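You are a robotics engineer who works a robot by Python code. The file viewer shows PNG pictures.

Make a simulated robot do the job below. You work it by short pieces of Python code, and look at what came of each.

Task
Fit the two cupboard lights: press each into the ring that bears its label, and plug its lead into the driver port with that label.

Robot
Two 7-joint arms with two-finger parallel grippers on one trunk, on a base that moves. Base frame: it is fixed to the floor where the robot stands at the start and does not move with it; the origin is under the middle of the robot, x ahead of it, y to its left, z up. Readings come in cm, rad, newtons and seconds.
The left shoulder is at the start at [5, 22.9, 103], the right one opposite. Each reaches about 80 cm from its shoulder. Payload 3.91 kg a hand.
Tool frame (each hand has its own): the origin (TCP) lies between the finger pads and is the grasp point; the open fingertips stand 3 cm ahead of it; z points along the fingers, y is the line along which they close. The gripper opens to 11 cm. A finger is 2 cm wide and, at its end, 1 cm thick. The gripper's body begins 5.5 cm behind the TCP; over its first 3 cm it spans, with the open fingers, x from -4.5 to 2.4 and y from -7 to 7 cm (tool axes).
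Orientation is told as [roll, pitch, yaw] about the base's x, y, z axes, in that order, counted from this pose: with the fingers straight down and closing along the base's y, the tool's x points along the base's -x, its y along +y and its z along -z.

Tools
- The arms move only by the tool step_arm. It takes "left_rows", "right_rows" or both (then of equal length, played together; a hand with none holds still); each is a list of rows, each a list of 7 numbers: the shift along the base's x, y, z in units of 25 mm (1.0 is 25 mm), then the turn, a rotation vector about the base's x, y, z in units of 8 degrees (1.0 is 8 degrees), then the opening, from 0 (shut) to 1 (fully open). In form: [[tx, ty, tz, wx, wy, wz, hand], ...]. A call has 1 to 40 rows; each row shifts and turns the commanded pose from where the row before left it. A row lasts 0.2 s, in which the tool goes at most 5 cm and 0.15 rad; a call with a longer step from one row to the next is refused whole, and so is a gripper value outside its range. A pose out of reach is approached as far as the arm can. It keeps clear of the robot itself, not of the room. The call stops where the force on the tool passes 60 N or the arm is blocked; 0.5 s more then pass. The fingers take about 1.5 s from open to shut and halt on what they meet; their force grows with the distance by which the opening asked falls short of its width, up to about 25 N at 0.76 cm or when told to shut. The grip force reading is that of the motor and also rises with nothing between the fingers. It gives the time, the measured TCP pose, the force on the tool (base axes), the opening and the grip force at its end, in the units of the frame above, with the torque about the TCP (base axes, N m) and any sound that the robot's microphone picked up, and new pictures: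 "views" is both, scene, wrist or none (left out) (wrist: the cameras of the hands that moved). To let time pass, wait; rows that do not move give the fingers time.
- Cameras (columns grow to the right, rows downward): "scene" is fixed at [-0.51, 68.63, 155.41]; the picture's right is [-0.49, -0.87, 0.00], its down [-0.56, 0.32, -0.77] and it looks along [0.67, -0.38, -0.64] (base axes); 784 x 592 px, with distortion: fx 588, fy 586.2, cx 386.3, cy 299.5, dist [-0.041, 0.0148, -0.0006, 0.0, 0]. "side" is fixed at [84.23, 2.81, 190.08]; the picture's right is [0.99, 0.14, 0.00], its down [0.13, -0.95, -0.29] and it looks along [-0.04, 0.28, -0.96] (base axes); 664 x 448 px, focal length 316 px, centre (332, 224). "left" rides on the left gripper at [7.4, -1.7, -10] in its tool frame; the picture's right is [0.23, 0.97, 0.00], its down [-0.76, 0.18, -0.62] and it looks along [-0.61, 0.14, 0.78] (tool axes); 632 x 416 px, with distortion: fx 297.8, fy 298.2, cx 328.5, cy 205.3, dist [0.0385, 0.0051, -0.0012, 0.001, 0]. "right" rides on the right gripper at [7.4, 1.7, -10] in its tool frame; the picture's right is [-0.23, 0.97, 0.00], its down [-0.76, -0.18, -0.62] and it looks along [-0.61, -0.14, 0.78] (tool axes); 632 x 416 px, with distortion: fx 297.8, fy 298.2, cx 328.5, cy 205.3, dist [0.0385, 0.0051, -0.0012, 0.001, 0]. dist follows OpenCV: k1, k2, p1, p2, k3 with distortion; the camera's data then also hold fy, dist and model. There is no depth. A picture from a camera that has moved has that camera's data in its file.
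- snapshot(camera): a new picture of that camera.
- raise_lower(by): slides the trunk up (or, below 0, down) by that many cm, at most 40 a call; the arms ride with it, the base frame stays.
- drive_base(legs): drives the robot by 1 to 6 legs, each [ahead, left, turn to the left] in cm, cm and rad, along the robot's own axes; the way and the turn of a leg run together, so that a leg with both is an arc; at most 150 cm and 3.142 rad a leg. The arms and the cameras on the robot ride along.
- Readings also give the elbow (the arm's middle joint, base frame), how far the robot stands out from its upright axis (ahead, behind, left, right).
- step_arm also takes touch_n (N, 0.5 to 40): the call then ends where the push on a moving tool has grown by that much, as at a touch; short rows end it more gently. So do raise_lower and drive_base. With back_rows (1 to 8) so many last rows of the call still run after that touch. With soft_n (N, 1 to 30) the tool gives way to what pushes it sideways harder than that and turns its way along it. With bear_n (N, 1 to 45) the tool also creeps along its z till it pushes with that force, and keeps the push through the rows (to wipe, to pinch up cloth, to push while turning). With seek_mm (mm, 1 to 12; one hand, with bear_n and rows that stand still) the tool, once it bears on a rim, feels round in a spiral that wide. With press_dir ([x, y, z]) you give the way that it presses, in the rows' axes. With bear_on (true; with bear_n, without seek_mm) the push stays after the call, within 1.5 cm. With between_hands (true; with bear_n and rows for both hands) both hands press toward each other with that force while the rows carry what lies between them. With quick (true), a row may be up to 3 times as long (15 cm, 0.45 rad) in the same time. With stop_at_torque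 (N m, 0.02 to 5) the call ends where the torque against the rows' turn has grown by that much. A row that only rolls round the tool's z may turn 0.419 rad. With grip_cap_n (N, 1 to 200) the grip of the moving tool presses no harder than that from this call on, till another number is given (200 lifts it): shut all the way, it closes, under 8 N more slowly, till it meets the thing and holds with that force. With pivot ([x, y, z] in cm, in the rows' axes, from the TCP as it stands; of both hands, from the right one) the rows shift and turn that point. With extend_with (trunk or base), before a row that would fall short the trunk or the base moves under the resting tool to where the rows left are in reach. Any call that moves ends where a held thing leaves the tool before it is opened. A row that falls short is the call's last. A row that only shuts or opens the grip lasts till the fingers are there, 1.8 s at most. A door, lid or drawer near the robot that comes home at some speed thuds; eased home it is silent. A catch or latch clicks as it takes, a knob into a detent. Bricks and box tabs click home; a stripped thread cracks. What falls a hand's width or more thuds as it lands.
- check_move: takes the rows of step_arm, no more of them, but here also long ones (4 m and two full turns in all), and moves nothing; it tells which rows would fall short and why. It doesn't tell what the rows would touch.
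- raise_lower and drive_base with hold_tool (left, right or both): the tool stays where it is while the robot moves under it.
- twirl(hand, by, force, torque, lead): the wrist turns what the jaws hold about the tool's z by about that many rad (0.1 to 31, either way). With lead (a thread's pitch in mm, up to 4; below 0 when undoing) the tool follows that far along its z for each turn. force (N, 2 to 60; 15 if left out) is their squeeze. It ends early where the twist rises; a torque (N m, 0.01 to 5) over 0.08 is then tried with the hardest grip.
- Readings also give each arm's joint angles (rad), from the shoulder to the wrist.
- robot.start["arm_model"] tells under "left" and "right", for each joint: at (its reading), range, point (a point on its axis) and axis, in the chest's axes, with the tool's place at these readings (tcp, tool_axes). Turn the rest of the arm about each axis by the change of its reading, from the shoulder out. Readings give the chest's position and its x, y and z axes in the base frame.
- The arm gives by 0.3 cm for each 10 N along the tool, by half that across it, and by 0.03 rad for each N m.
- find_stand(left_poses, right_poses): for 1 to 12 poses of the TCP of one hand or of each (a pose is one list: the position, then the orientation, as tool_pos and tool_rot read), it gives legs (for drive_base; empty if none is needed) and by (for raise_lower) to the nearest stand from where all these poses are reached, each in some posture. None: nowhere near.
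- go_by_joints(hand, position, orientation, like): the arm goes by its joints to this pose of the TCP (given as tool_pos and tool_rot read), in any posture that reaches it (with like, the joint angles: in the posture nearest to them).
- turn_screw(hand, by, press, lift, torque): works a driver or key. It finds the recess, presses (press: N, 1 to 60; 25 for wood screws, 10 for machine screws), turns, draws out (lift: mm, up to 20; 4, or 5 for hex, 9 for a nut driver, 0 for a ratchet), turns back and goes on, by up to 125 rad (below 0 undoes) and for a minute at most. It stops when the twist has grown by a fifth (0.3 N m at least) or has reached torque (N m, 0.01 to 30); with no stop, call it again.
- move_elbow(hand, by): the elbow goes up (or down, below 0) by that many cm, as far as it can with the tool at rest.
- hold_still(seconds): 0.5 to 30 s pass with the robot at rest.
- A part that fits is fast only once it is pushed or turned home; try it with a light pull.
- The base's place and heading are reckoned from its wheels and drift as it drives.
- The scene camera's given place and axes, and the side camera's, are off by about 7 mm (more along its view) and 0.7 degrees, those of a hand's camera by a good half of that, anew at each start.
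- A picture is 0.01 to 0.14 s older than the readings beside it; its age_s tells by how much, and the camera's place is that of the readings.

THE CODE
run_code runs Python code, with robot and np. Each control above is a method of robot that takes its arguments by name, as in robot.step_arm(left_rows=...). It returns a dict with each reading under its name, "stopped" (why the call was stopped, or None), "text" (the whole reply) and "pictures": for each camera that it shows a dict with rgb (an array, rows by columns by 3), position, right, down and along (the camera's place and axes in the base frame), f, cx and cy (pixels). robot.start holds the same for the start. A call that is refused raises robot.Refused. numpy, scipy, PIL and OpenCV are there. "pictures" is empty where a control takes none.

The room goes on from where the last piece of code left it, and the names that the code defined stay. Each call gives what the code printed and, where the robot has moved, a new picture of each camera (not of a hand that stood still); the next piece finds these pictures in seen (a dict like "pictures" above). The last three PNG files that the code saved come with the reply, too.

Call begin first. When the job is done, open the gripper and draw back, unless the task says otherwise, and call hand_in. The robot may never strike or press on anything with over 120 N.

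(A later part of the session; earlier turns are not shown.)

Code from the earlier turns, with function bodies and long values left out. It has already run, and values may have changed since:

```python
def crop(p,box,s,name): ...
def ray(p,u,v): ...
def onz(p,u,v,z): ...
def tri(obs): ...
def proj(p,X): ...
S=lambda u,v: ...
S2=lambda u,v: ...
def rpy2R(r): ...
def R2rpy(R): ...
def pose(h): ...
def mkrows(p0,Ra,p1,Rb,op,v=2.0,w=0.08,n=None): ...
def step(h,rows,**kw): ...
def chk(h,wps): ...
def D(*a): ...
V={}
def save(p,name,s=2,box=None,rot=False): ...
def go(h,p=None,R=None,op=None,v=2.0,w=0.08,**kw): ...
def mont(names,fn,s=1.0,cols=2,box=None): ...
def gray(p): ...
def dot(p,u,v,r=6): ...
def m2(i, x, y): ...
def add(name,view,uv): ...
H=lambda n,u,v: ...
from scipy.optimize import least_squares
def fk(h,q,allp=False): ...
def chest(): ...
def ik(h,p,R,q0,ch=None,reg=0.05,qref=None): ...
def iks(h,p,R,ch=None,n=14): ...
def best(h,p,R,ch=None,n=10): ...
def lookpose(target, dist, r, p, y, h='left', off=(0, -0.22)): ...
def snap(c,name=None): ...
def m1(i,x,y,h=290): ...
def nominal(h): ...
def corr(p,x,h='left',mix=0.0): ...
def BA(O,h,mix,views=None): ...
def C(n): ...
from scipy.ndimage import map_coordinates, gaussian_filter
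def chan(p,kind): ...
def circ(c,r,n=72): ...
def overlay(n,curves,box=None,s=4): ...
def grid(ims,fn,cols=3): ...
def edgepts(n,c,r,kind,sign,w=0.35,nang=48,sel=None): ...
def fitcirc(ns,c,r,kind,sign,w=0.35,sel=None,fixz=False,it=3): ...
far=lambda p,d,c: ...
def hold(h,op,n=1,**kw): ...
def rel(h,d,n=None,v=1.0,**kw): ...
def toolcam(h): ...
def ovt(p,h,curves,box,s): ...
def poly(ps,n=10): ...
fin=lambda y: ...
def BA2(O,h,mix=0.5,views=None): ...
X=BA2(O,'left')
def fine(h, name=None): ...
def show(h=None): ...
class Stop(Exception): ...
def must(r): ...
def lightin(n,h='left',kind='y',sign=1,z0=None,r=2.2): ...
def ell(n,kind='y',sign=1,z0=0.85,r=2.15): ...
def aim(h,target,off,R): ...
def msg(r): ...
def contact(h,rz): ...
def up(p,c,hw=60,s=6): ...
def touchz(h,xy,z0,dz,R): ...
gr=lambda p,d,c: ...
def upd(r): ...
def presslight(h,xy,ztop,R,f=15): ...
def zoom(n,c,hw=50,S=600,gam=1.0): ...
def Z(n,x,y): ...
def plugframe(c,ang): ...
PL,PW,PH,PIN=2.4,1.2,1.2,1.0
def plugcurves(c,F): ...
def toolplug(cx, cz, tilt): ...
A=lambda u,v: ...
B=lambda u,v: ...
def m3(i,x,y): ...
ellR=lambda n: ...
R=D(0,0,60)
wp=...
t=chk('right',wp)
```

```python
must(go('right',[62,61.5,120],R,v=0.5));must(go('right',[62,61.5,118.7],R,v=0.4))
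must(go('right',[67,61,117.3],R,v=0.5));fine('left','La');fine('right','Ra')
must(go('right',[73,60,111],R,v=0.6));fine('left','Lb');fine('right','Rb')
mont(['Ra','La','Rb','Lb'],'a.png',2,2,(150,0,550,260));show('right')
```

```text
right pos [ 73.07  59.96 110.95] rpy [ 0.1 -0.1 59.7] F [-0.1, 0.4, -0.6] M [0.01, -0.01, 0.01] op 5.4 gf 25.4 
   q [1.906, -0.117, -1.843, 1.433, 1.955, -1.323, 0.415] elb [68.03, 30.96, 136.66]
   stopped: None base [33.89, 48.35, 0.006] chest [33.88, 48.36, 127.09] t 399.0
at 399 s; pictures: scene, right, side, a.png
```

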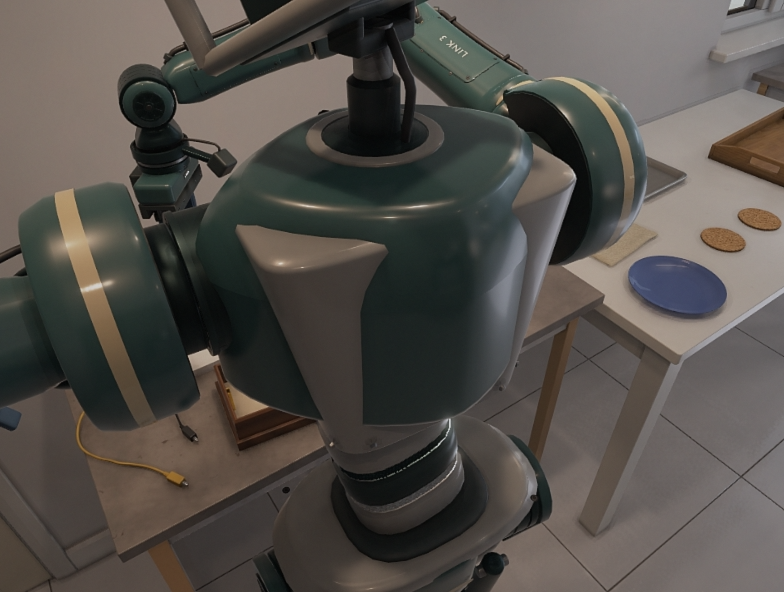

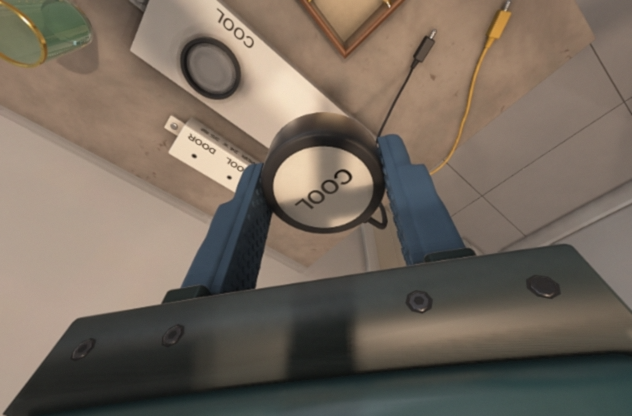

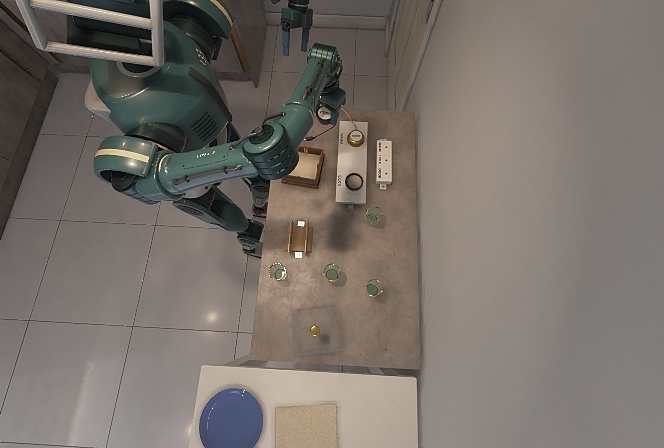

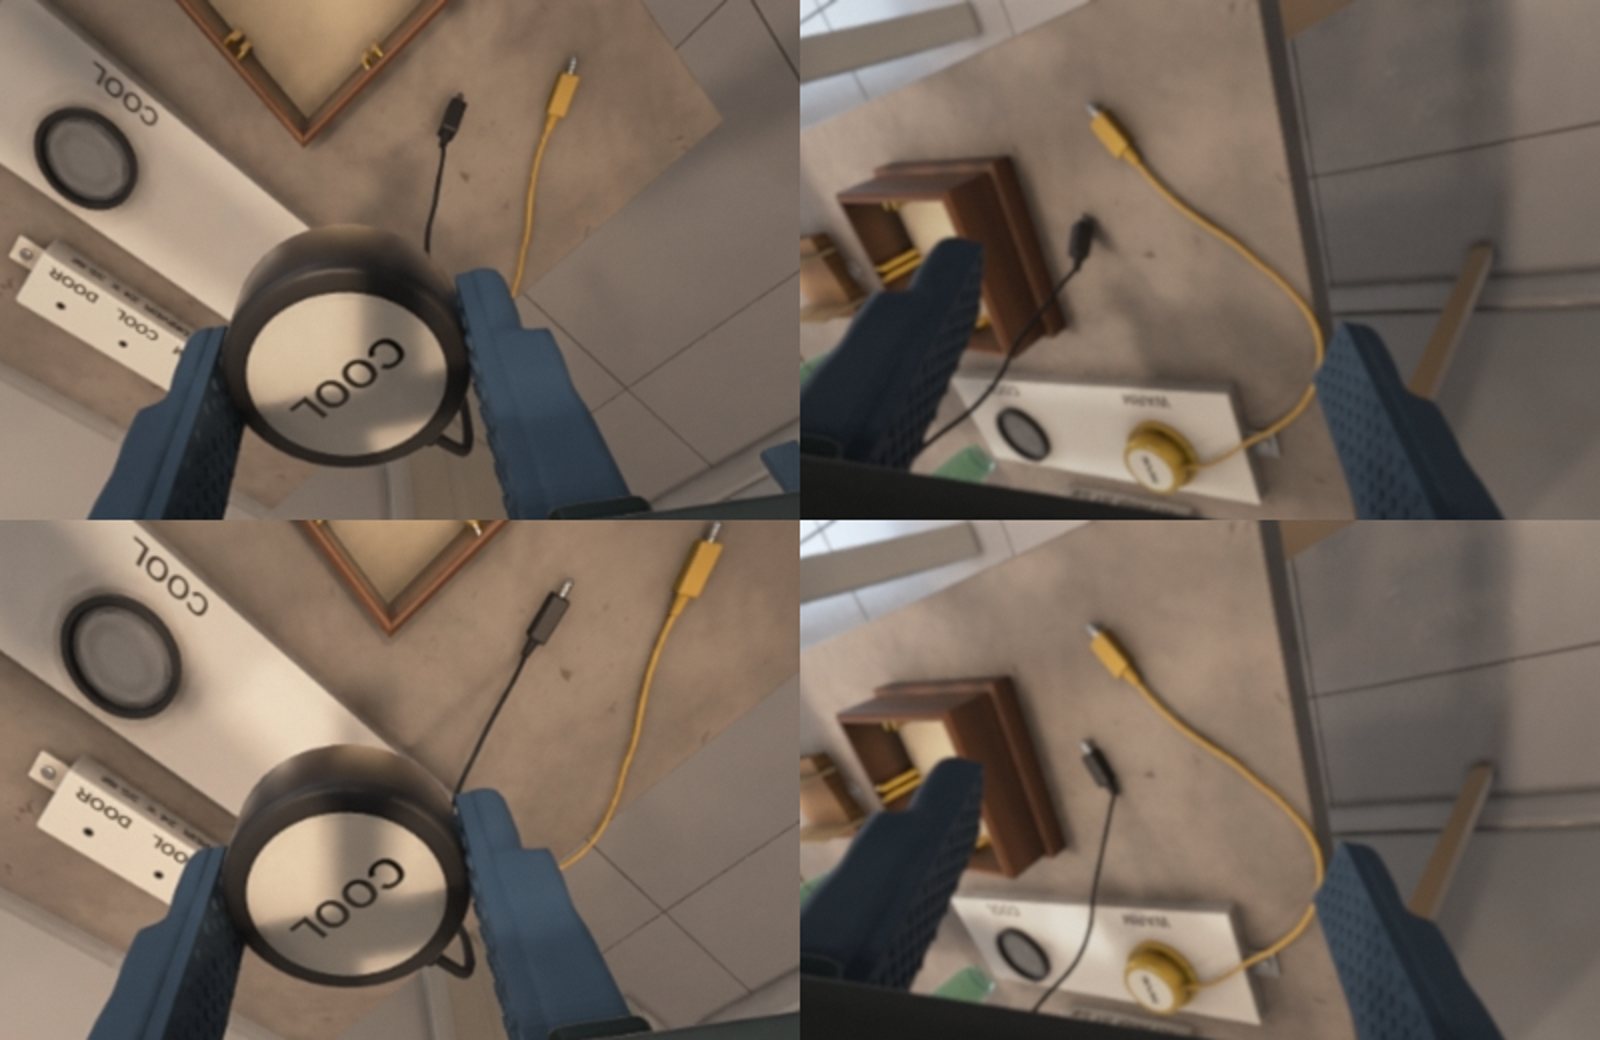

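```python
must(go('right',[79,55,108],R,v=0.7))
r=upd(robot.raise_lower(by=-7));msg(r)
must(go('right',[82,50.5,98],R,v=0.7));fine('right','Rr1');fine('left','La')
must(go('right',[84.5,51.7,93.5],R,v=0.7));fine('right','Rr2');fine('left','Lb');show('right')
for n in['Rr1','Rr2']:
    for k in['pC','pD']:
        uv=proj(C(n),X[k])[0];print(n,k,uv,end=' ')
        try: print(onz(C(n),*dot(V[n],*uv,r=8),82.9),X[k])
        except Exception as e: print()
mont(['Rr1','La','Rr2','Lb'],'a.png',1.5,2,(0,0,632,260))
```

```text
[]
right pos [84.4  51.77 93.65] rpy [-0.4 -0.2 60. ] F [-0.6, -0.7, -0.2] M [0.02, -0.03, 0.0] op 5.4 gf 24.6 
   q [1.665, 0.007, -1.99, 1.18, 1.822, -1.223, 0.065] elb [69.89, 27.16, 122.13]
   stopped: None base [33.89, 48.35, 0.006] chest [33.89, 48.32, 120.29] t 409.3
Rr1 pC [306.2  242.16] [95.44 62.21 82.9 ] [95.6  61.68 83.08]
Rr1 pD [266.78 218.4 ] [94.64 55.41 82.9 ] [96.1  56.22 83.09]
Rr2 pC [313.37 254.11] [95.5  62.27 82.9 ] [95.6  61.68 83.08]
Rr2 pD [267.81 227.31] [96.18 55.7  82.9 ] [96.1  56.22 83.09]
at 409 s; pictures: scene, right, left, side, a.png
```

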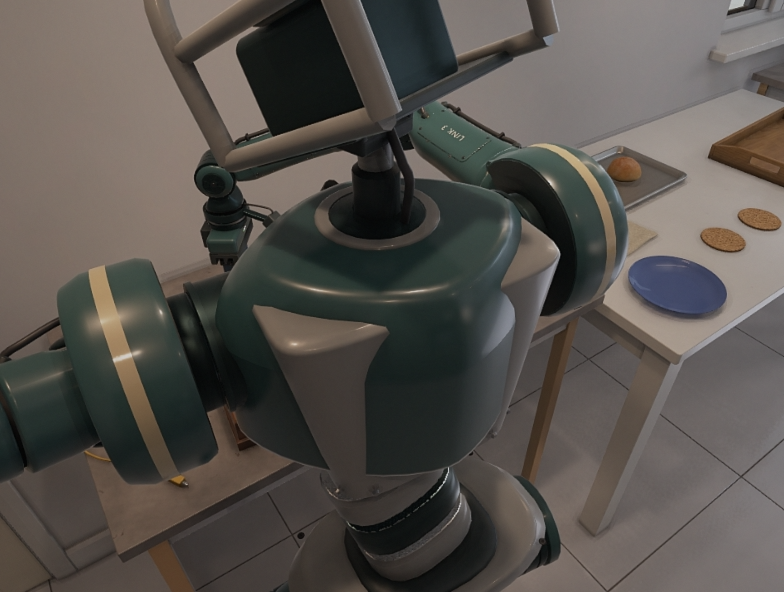

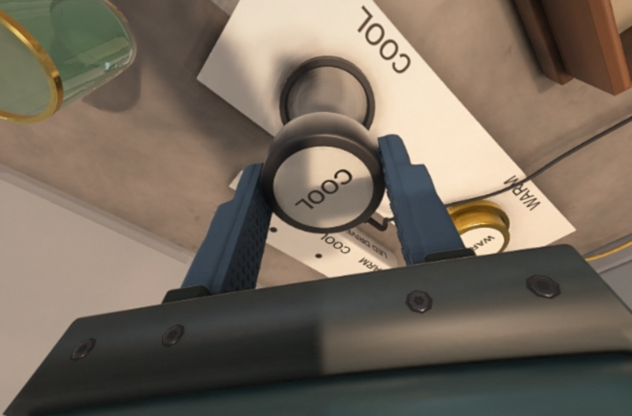

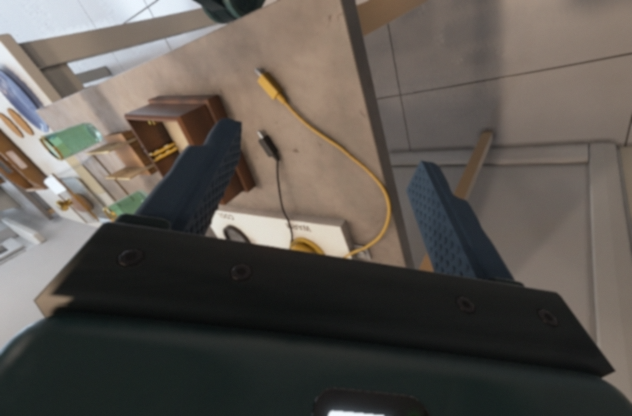

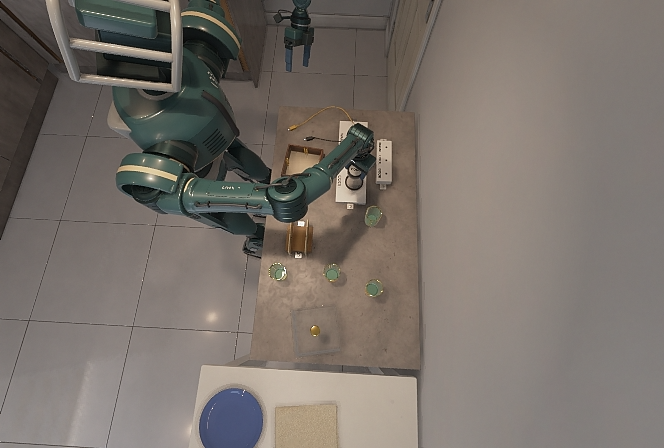

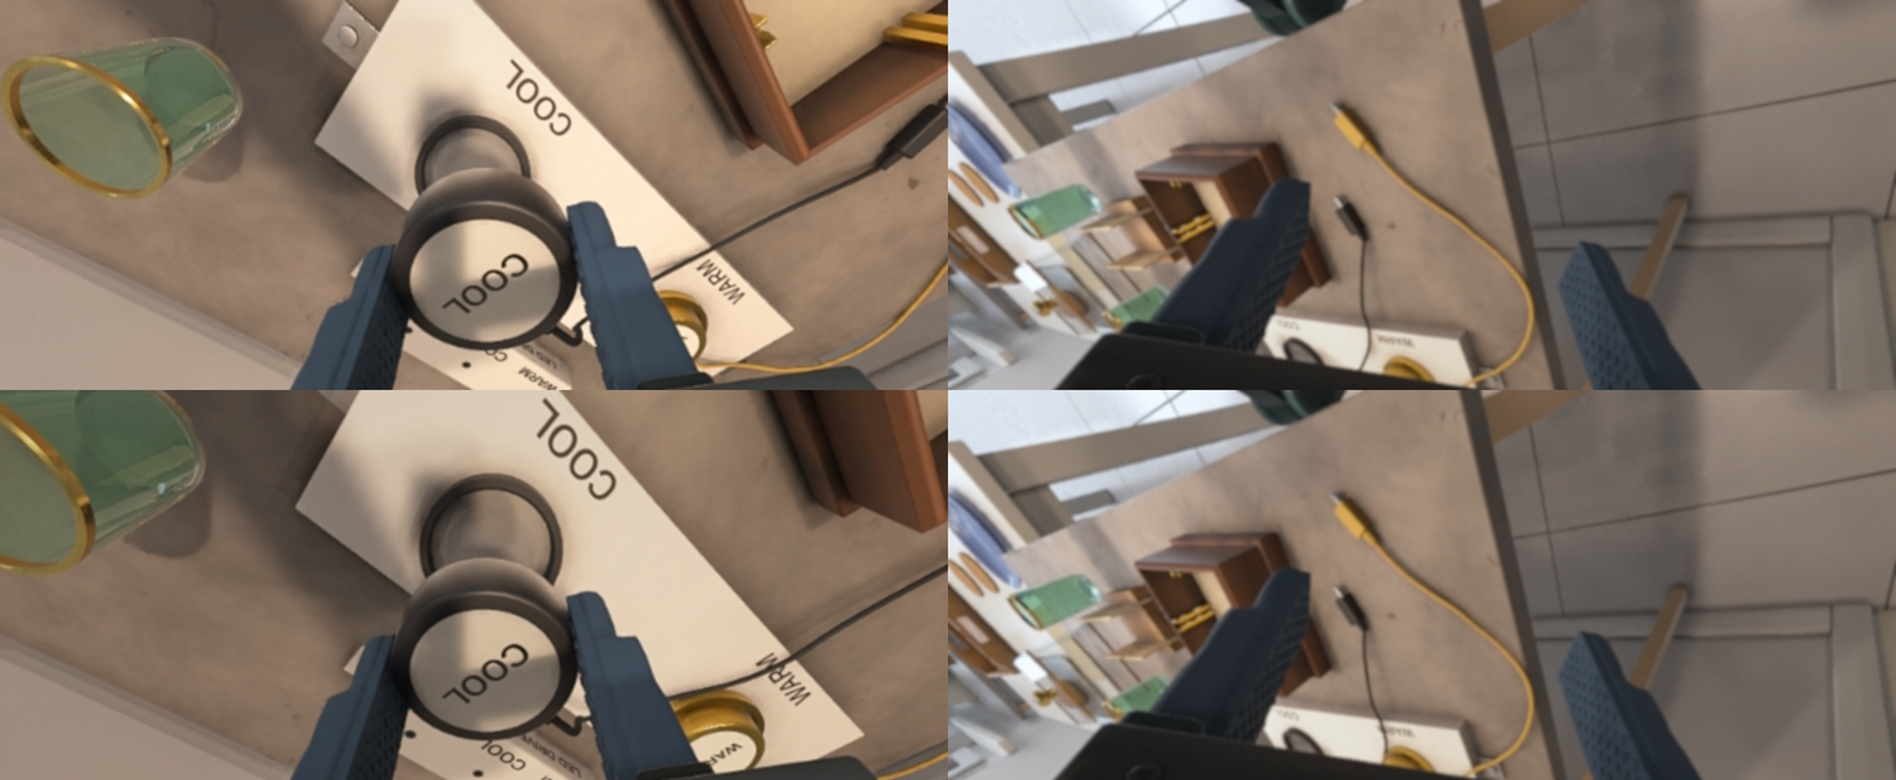

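```python
near=lambda p,d,c:np.dot(d[:2],(c-p['position'])[:2]/np.linalg.norm((c-p['position'])[:2]))<0.15
x=fitcirc(['Lk'],[84.75,51.72,82.9],2.85,'g',-1,0.25,sel=near,fixz=True)
x1=fitcirc(['Rr2'],[84.5,51.85,82.62],2.85,'g',-1,0.3,sel=near,fixz=True)
LOC=np.array([-0.2,-0.02,3.35])
RCn=np.array([x1[0],x1[1],82.62])
must(go('right',aim('right',RCn+[0,0,3.5],LOC,R),R,v=0.6));fine('right','Rr3');show('right')
x2=fitcirc(['Rr3'],RCn,2.85,'g',-1,0.3,sel=near,fixz=True)
print(lightin('Rr3','right','g',-1,z0=1.07))
grid([overlay(n,[circ(x2[:3],x2[3]),circ(x2[:3],3.36)]) for n in['Rr1','Rr2','Rr3']],'a.png')
```

```text
circle [84.55 51.63 82.9   2.75] n 26 med 0.012
circle [84.57 52.02 82.62  2.79] n 26 med 0.013
right pos [84.39 51.92 89.45] rpy [ 0.2 -0.1 60.1] F [0.5, -0.3, -0.2] M [-0.01, 0.01, -0.01] op 5.4 gf 24.6 
   q [1.592, -0.024, -2.037, 1.115, 1.812, -1.164, 0.038] elb [69.71, 28.37, 119.83]
   stopped: None base [33.89, 48.35, 0.006] chest [33.86, 48.31, 120.01] t 411.6
circle [84.57 52.1  82.62  2.88] n 18 med 0.017
circle [84.55 52.1  88.31  2.22] n 48 med 0.002
(array([-0.29, -0.11,  1.07]), np.float64(2.2173346548596142))
at 412 s; pictures: scene, right, side, a.png
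```

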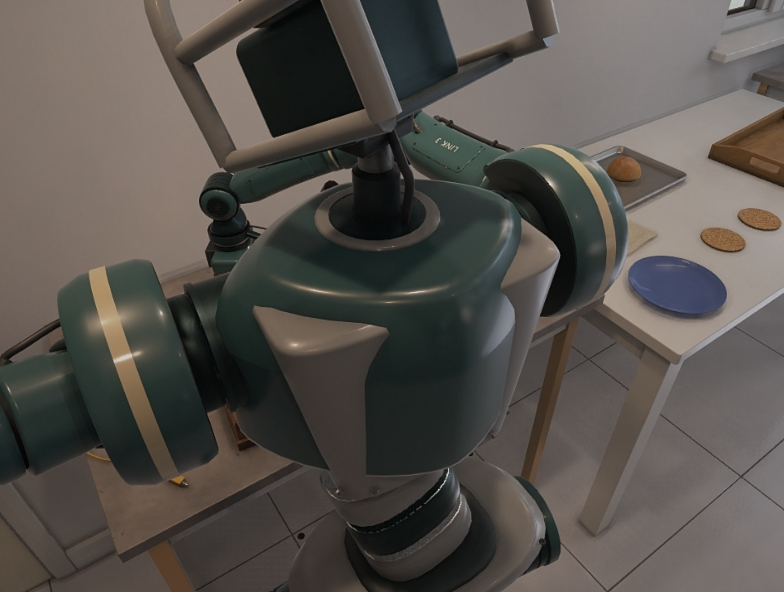

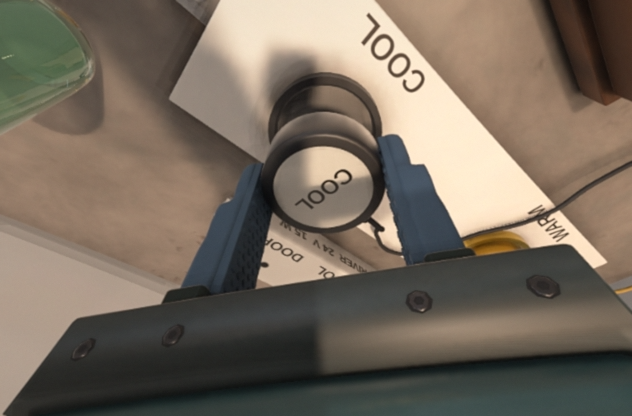

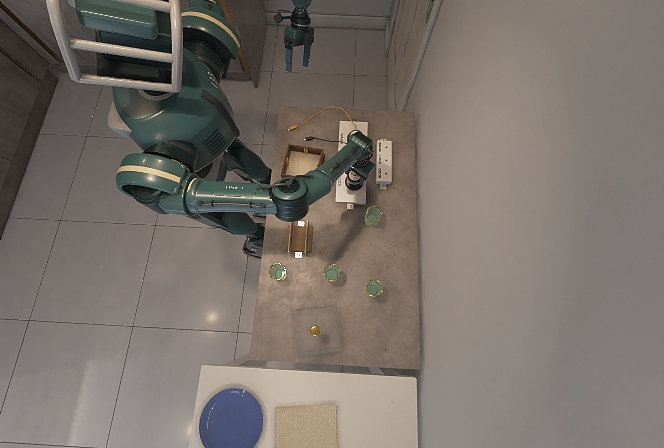

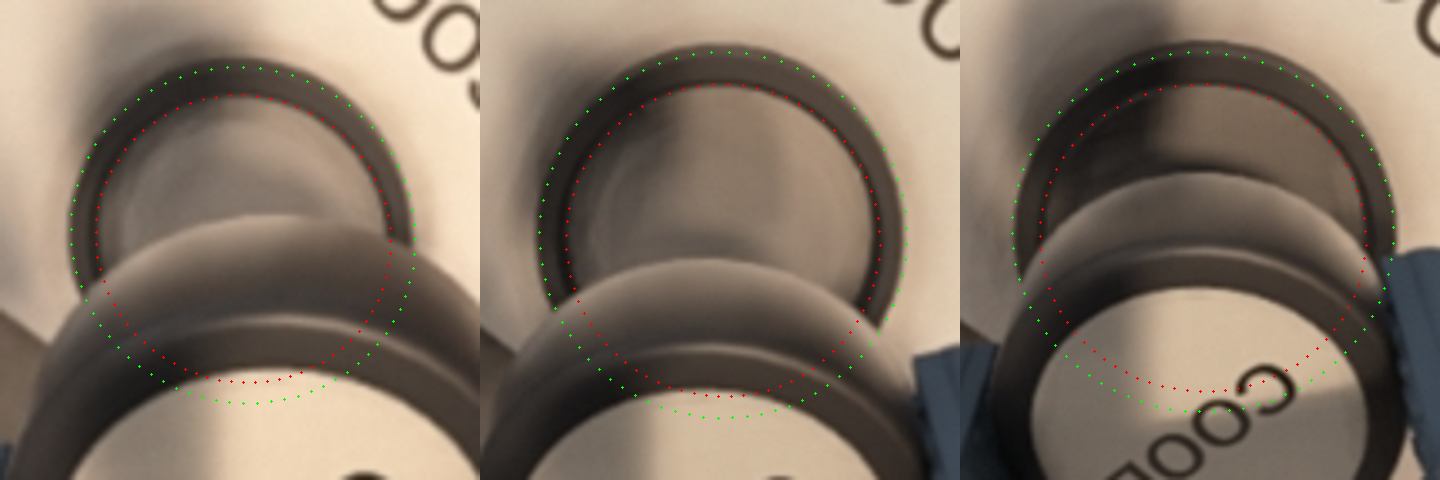

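```python
must(rel('right',[0.02,0,-2.9],n=6));fine('right','Rr4');show('right');print(lightin('Rr4','right','g',-1,z0=1.07))
r=rel('right',[0,0,-1.8],n=20,touch_n=5);fine('right','Rr5');show('right')
grid([overlay(n,[circ(x2[:3],x2[3]),circ(x2[:3],3.36)]) for n in['Rr4','Rr5']],'a.png',2)
```

```text
right pos [84.48 51.86 86.54] rpy [ 0.1 -0.1 60.1] F [0.5, 0.3, -0.8] M [-0.01, -0.01, -0.01] op 5.4 gf 24.2 
   q [1.527, -0.042, -2.051, 1.063, 1.778, -1.133, 0.023] elb [70.07, 28.71, 117.67]
   stopped: None base [33.89, 48.35, 0.006] chest [33.86, 48.31, 120.01] t 413.6
circle [84.65 52.04 85.4   2.22] n 48 med 0.001
(array([-0.3 , -0.03,  1.07]), np.float64(2.2182629627795345))
STOP stopped in row 14 (right hand): the force on the tool changed by as much as was asked; the commanded pose now lies on the row's line, as far along as the tool got
right pos [84.43 51.85 85.57] rpy [ 0.1 -0.1 60.1] F [-1.2, 0.4, 1.8] M [0.0, -0.03, -0.01] op 5.4 gf 24.6 
   q [1.504, -0.049, -2.053, 1.045, 1.766, -1.124, 0.019] elb [69.5, 28.67, 117.55]
   stopped: None base [33.89, 48.36, 0.006] chest [33.86, 48.31, 120.0] t 417.4
at 417 s; pictures: scene, right, side, a.png
```

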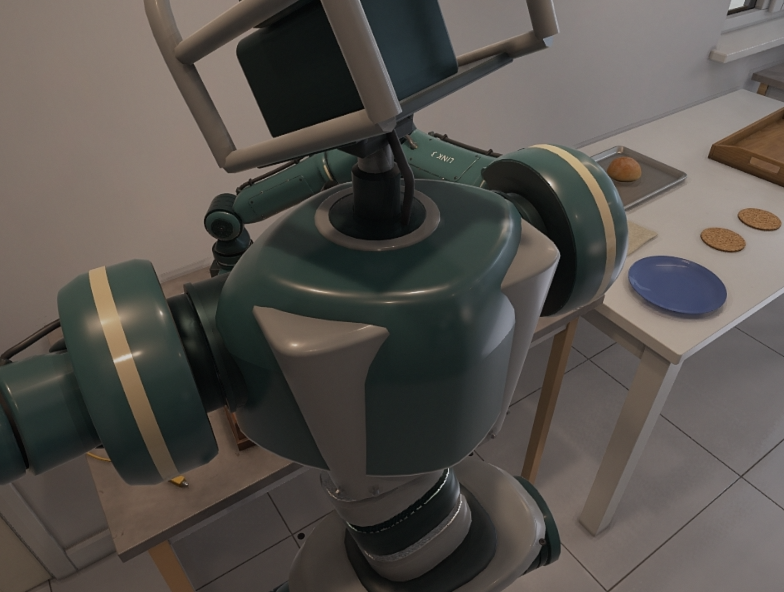

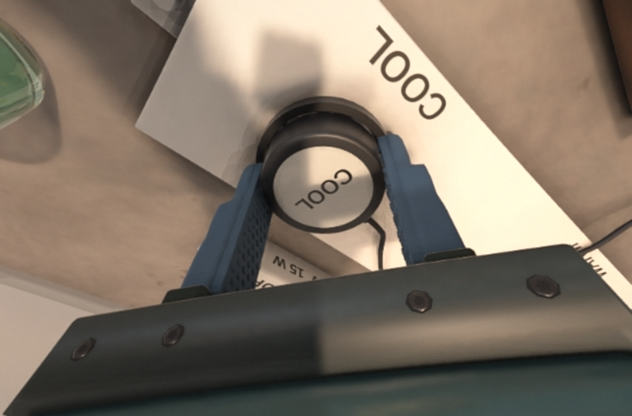

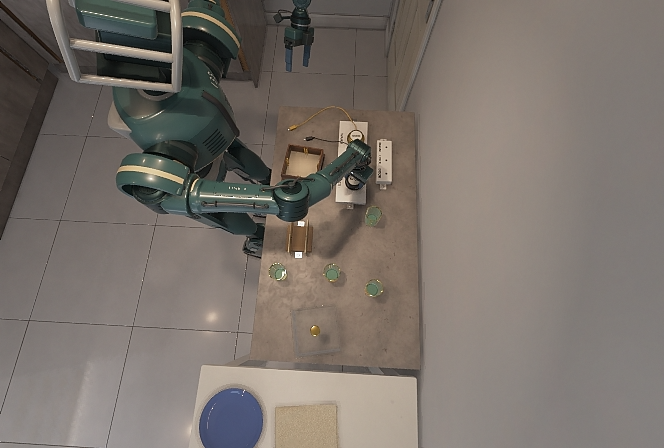

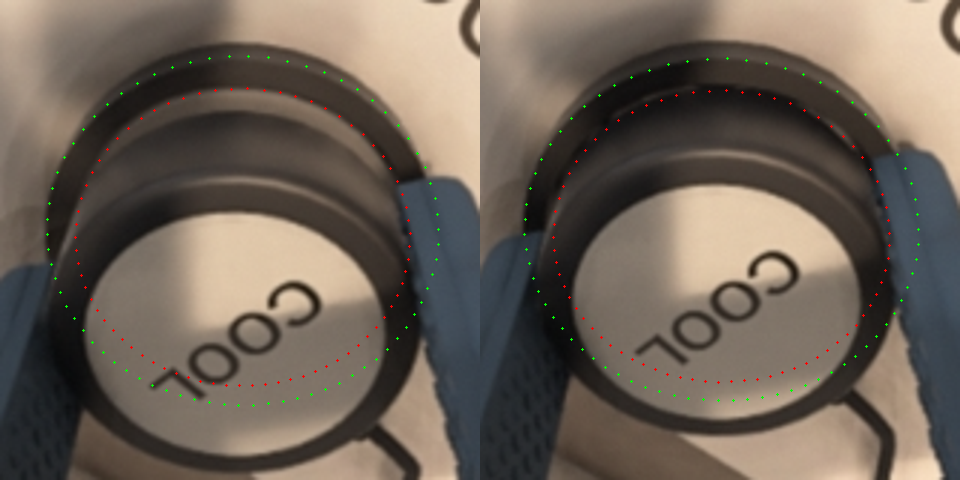

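```python
hold('right',0.62,1);hold('right',0.62,3);rel('right',[0,0,4],v=0.7);fine('right','Rr6');show('right')
lc=fitcirc(['Rr6'],[84.6,52.05,84.25],2.2,'g',-1,0.35,fixz=True)
presslight('right',lc[:2],87.2,R)
fine('right','Rr7');show('right')
grid([up(V[n],[84.6,52,83],80) for n in['Rr6','Rr7']],'a.png',2)
```

```text
right pos [84.46 51.7  89.56] rpy [ 0.  -0.1 60.1] F [-0.1, -0.3, -0.1] M [0.01, -0.03, 0.03] op 6.79 gf 0.1 
   q [1.578, -0.01, -2.007, 1.121, 1.78, -1.182, 0.044] elb [70.26, 27.46, 119.45]
   stopped: None base [33.89, 48.35, 0.006] chest [33.86, 48.31, 120.01] t 420.8
circle [84.68 52.06 84.25  2.21] n 48 med 0.001
   >> heard: snap t 426.7
STOP stopped in row 10 (right hand): the force on the tool changed by as much as was asked; the commanded pose now lies on the row's line, as far along as the tool got
touch [84.81, 52.01, 87.22]
pressed [84.8, 52.02, 87.22] [-3.1, -2.3, 16.6] [-0.09, 0.15, 0.03]
right pos [84.79 51.96 90.55] rpy [ 0.1  0.  60. ] F [0.3, 0.2, -0.7] M [-0.03, 0.01, 0.02] op 0.0 gf 17.6 
   q [1.569, -0.017, -1.977, 1.096, 1.765, -1.21, 0.035] elb [69.72, 27.83, 119.63]
   stopped: None base [33.89, 48.35, 0.006] chest [33.85, 48.38, 120.54] t 430.2
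at 430 s; pictures: scene, right, side, a.png
```

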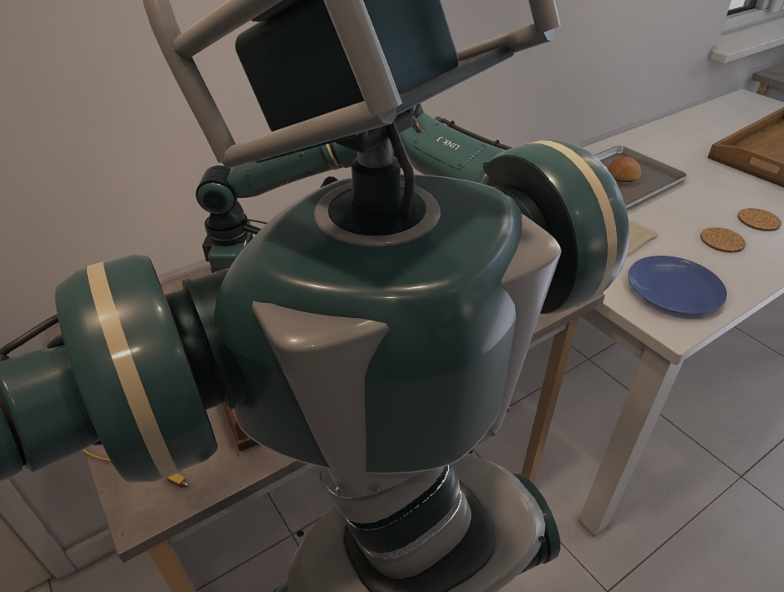

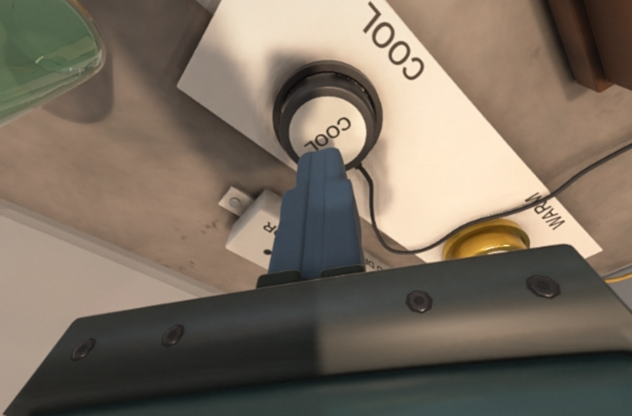

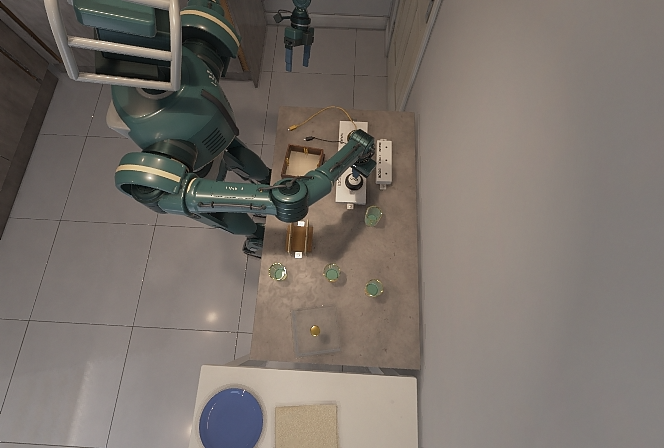

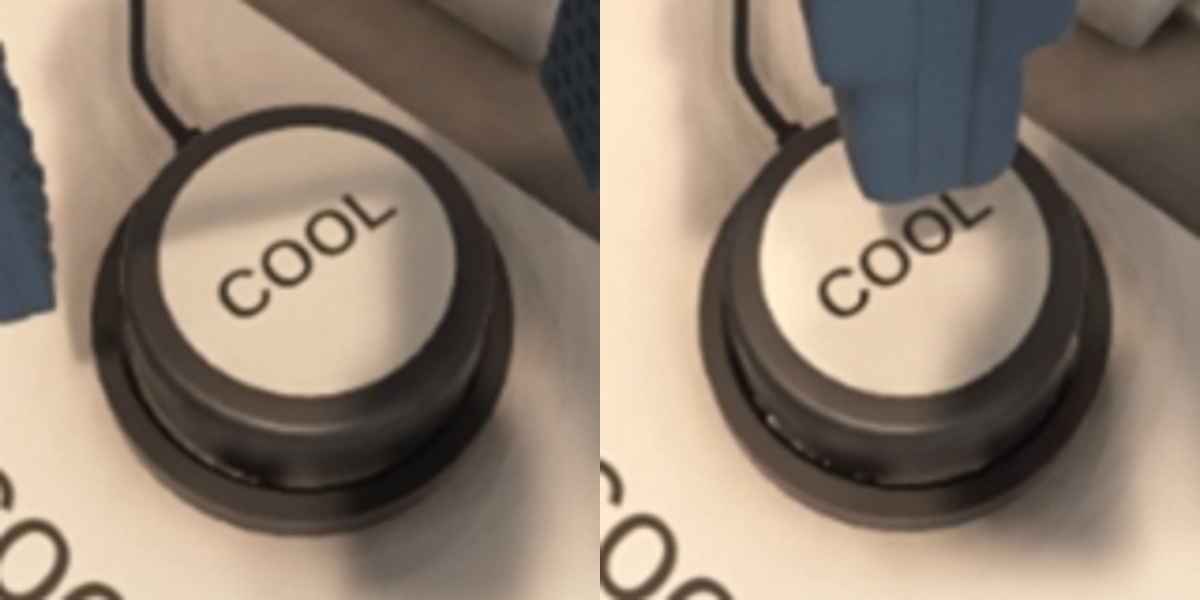

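```python
go('right',[82,46,102],R);go('right',[70,28,108],D(0,0,20),op=0.8);show('right')
go('left',[68,80,100],D(0,0,0),op=0.7);show('left')
q,e,m,el=ik('left',[68,80,100],D(0,0,0),np.array([1.19,1.2,-1.3,2.0,1.5,-1.5,0.7]));print(q,e,m,el)
tg=[95,64.5,83]
wps=[lookpose(tg,23,0,-5,0),lookpose(tg,22,0,-30,-35),lookpose(tg,22,0,-30,35),lookpose(tg,21,0,-35,0)]
for w in wps: print(w[0])
t=chk('left',wps);print(t)
```

```text
right pos [ 70.08  28.05 107.76] rpy [-0.3 -0.1 20.3] F [0.0, 1.2, 1.0] M [-0.02, 0.01, 0.02] op 8.83 gf 0.1 
   q [2.154, 0.929, -2.011, 2.176, 1.871, -1.421, 0.798] elb [56.44, 1.78, 131.02]
   stopped: None base [33.89, 48.35, 0.006] chest [33.85, 48.38, 120.55] t 434.9
left pos [ 68.06  79.97 100.02] rpy [-0.1 -0.1  0.1] F [-0.3, -0.4, -0.8] M [-0.02, 0.0, 0.02] op 7.72 gf 0.0 
   q [1.009, 1.342, -1.012, 2.227, 1.48, -1.648, 0.845] elb [46.67, 101.05, 116.75]
   stopped: None base [33.89, 48.35, 0.006] chest [33.84, 48.39, 120.55] t 437.3
[ 1.24  1.36 -1.26  2.23  1.5  -1.6   0.85] 5.090350117381729e-05 0.2860130218561969 [ 46.74 101.26 118.4 ]
[91.53 63.94 93.35]
[89.25 67.96 90.35]
[89.78 60.28 90.35]
[88.56 64.14 89.25]
every row is in reach
at 437 s; pictures: scene, right, left, side
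```

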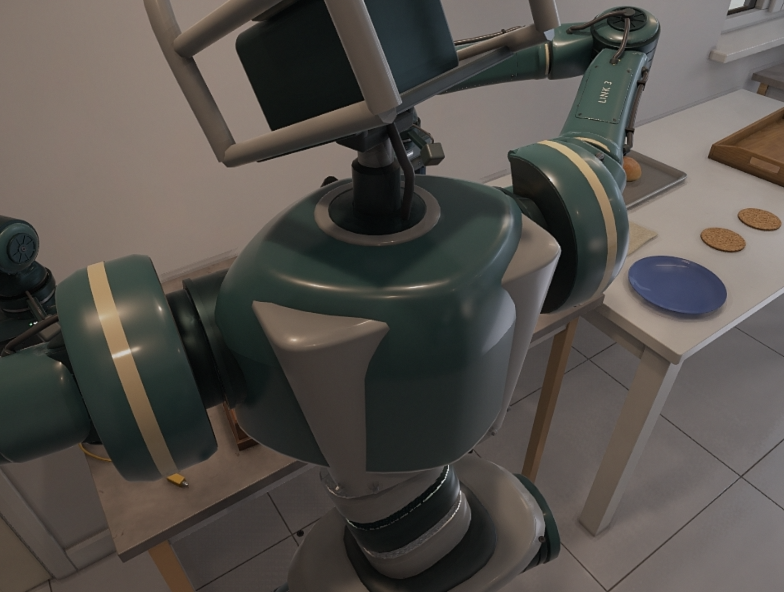

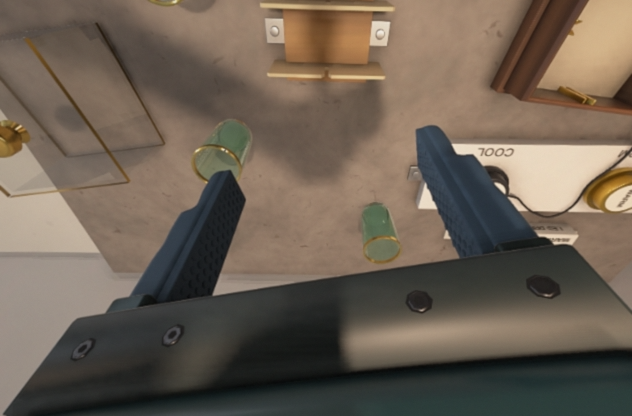

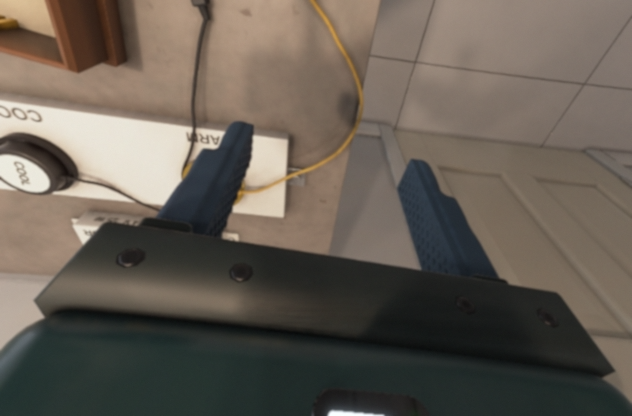

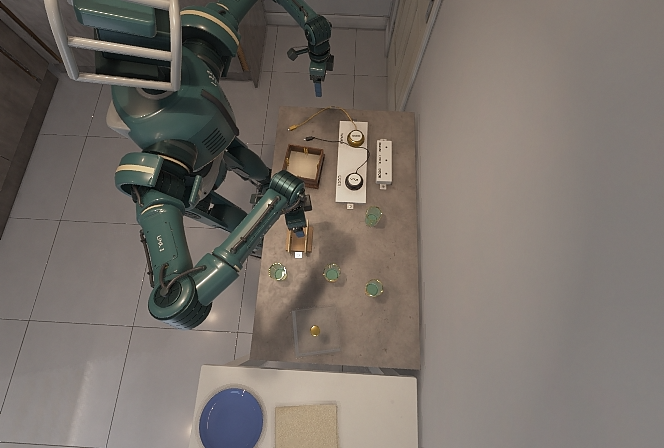

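```python
go('left',[84,70,97],D(0,0,0))
O2={};pn=[]
for i,(p_,R_) in enumerate(wps):
    must(go('left',p_+[0,0,1.2],R_,v=1.5));n='LP%d'%i;fine('left',n);pn.append(n)
    for k in['pW','pC','pD']:
        uv=proj(C(n),X[k]+[-0.15,0.25,0])[0]
        O2.setdefault(k,{})[n]=dot(V[n],*uv,r=8)
show('left')
for k in['pW','pC']: print(k,tri([(C(n),*uv) for n,uv in O2[k].items()]),[onz(C(n),*uv,83.09)[:2] for n,uv in O2[k].items()])
mont(pn,'a.png',2,2,(130,30,530,250))
```

```text
left pos [88.64 64.12 90.48] rpy [ -0.1 -34.9  -0. ] F [-0.2, 0.1, 0.6] M [0.02, 0.03, 0.02] op 7.72 gf 0.1 
   q [0.942, 0.646, -1.215, 1.749, 0.555, -1.285, 1.07] elb [60.2, 88.68, 105.72]
   stopped: None base [33.89, 48.35, 0.006] chest [33.85, 48.38, 120.59] t 451.5
pW (array([94.77, 67.55, 83.23]), [0.04, 0.03, 0.07, 0.03]) [array([94.87, 67.63]), array([94.96, 67.46]), array([94.82, 67.62]), array([95.04, 67.64])]
pC (array([95.29, 62.12, 83.22]), [0.04, 0.02, 0.06, 0.03]) [array([95.37, 62.16]), array([95.47, 61.99]), array([95.35, 62.15]), array([95.55, 62.12])]
at 451 s; pictures: scene, left, side, a.png
```

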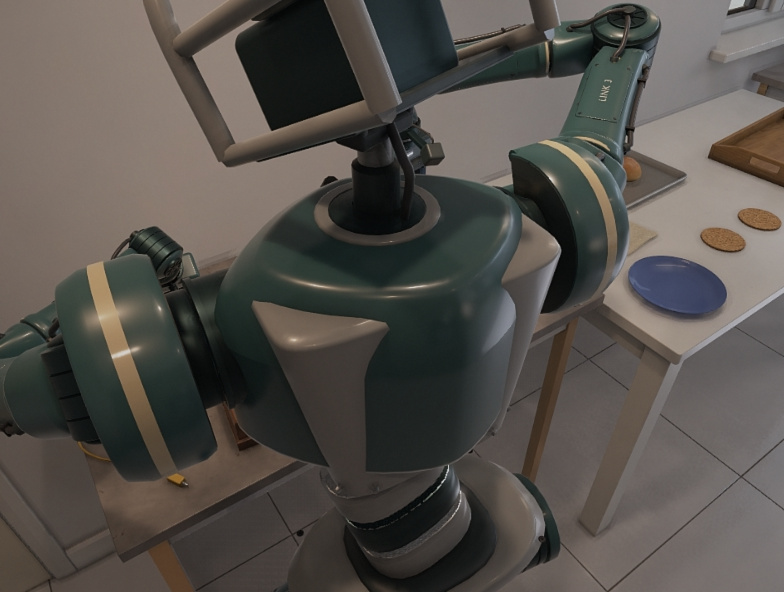

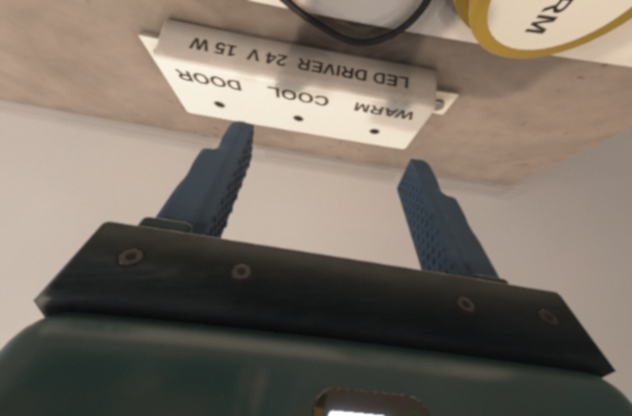

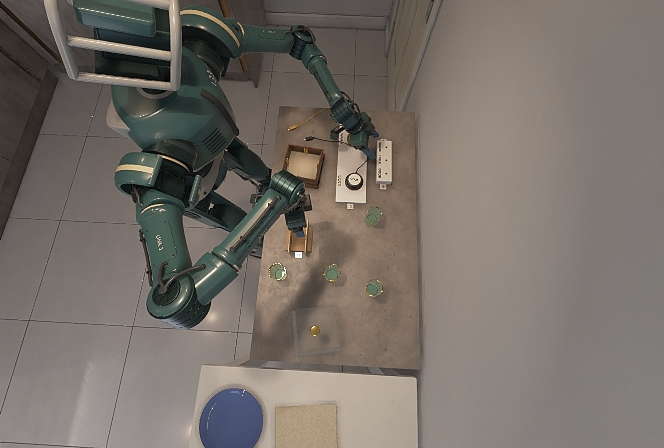

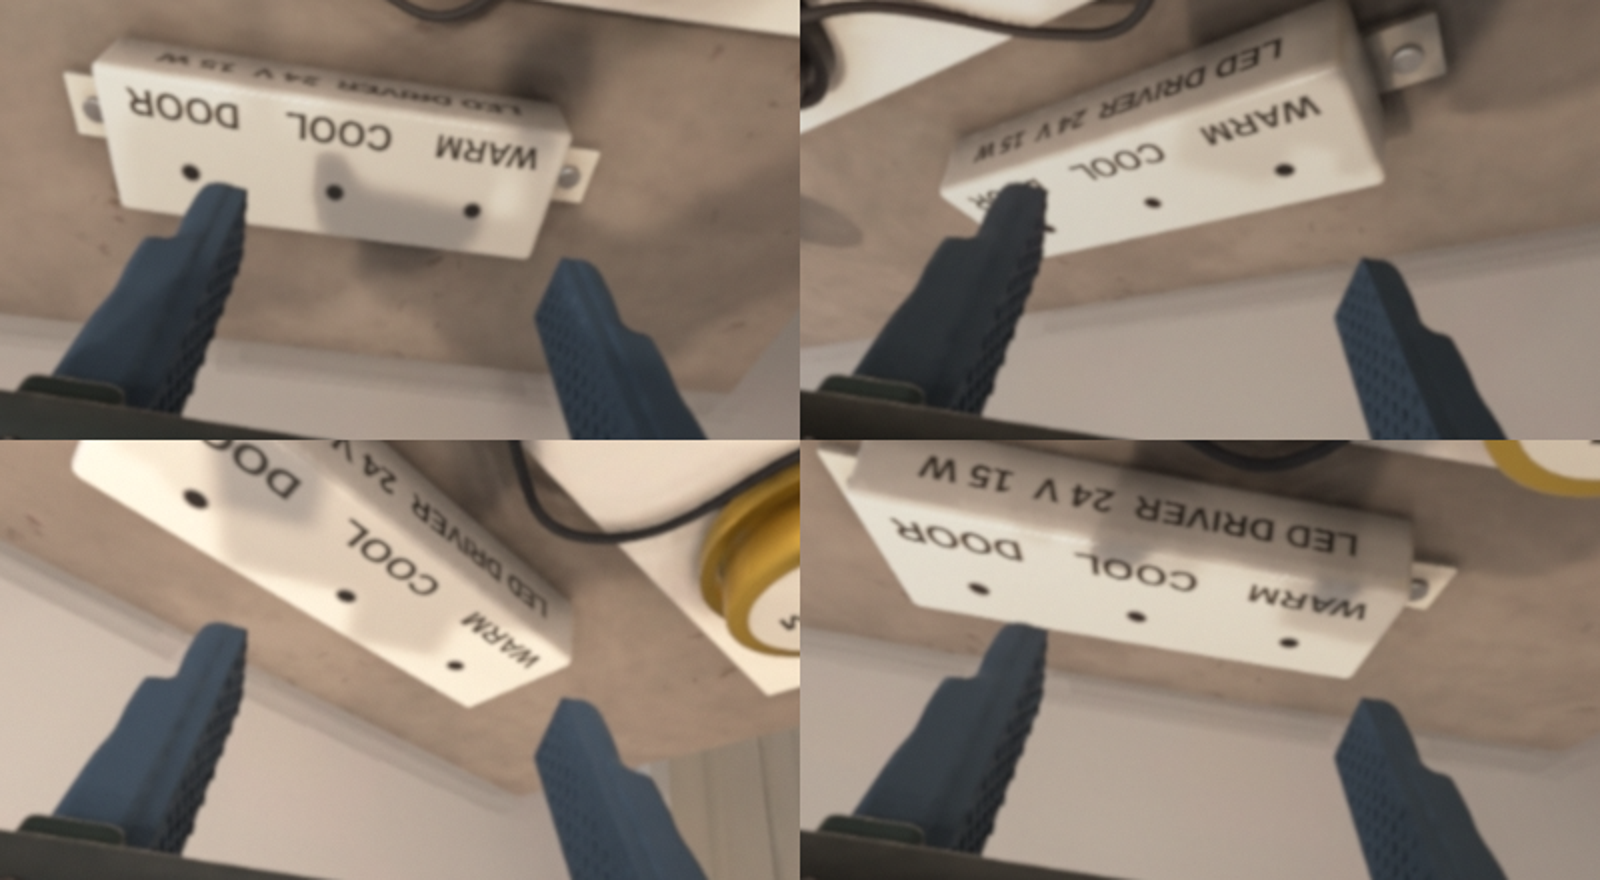

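```python
PORT={'W':np.array([94.77,67.55,83.23]),'C':np.array([95.29,62.12,83.22])}
go('left',[80,70,98],D(0,0,10));go('left',[61,74,91],D(0,0,25),op=0.5);fine('left','Lw1');show('left')
go('left',[58.5,73,87.5],D(0,0,25));fine('left','Lw2');show('left')
def fitplug(ns,c0,a0,kind,sign,z=80.93,front=True):
    # fit x,y,angle of the top face to image edges (side edges and back edge)
    x=np.array([c0[0],c0[1],a0],float)
    for it in range(4):
        c,F=plugframe([x[0],x[1],z],x[2]);rows=[]
        for n in ns:
            p=C(n);g=gaussian_filter(chan(p,kind),0.5)
            cam=F.T@(p['position']-c)
            items=[]
            for s in np.linspace(-0.9,0.9,9):
                for sy in(1,-1): items.append((np.array([s,sy*PW/2,(-PH/2 if sy*cam[1]>PW/2 else PH/2)]),np.array([0,sy,0.])))
            for y in(-0.45,0.45):
                items.append((np.array([-PL/2,y,(-PH/2 if -cam[0]>PL/2 else PH/2)]),np.array([-1.,0,0])))
                items.append((np.array([PL/2,y,(-PH/2 if cam[0]>PL/2 else PH/2)]),np.array([1.,0,0])))
            for q,nn in items:
                tt=np.linspace(-.4,.4,41);W=c+(q+tt[:,None]*nn)@F.T;uv=proj(p,W)
                v=map_coordinates(g,[uv[:,1],uv[:,0]],order=3,mode='nearest');dv=sign*np.gradient(v);i=np.argmax(dv)
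                if 1<i<39: rows.append((W[i],q,nn))
        def f(y):
            c,F=plugframe([y[0],y[1],z],y[2]);return [(F.T@(W-c)-q)@nn for W,q,nn in rows]
        s=least_squares(f,x,loss='soft_l1',f_scale=0.08);x=s.x
    print('plug',x,len(rows),np.median(np.abs(s.fun)).round(3));return x
xw=fitplug(['Lw2'],[57.55,72.25],205,'y',-1);xw1=fitplug(['Lw1'],xw,xw[2],'y',-1)
grid([overlay(n,plugcurves(*plugframe([xw[0],xw[1],80.93],xw[2]))) for n in['Lw1','Lw2']],'a.png',2)
```

```text
left pos [61.   74.15 90.81] rpy [ 0.3  0.3 24.9] F [-0.1, 0.1, -0.2] M [0.01, 0.0, 0.01] op 5.51 gf 0.0 
   q [0.721, 1.264, -1.114, 2.438, 1.148, -1.522, 1.559] elb [46.98, 100.52, 112.71]
   stopped: None base [33.89, 48.36, 0.006] chest [33.92, 48.37, 119.98] t 456.6
left pos [58.43 73.01 87.39] rpy [-0.1  0.1 24.9] F [0.1, -0.7, -0.6] M [0.0, 0.01, 0.01] op 5.51 gf 0.1 
   q [0.614, 1.246, -1.19, 2.466, 0.976, -1.456, 1.628] elb [45.82, 100.13, 111.14]
   stopped: None base [33.89, 48.35, 0.006] chest [33.92, 48.37, 119.98] t 458.1
plug [ 57.57  72.12 214.83] 22 0.072
plug [ 57.57  72.14 215.86] 22 0.059
at 458 s; pictures: scene, left, side, a.png
```

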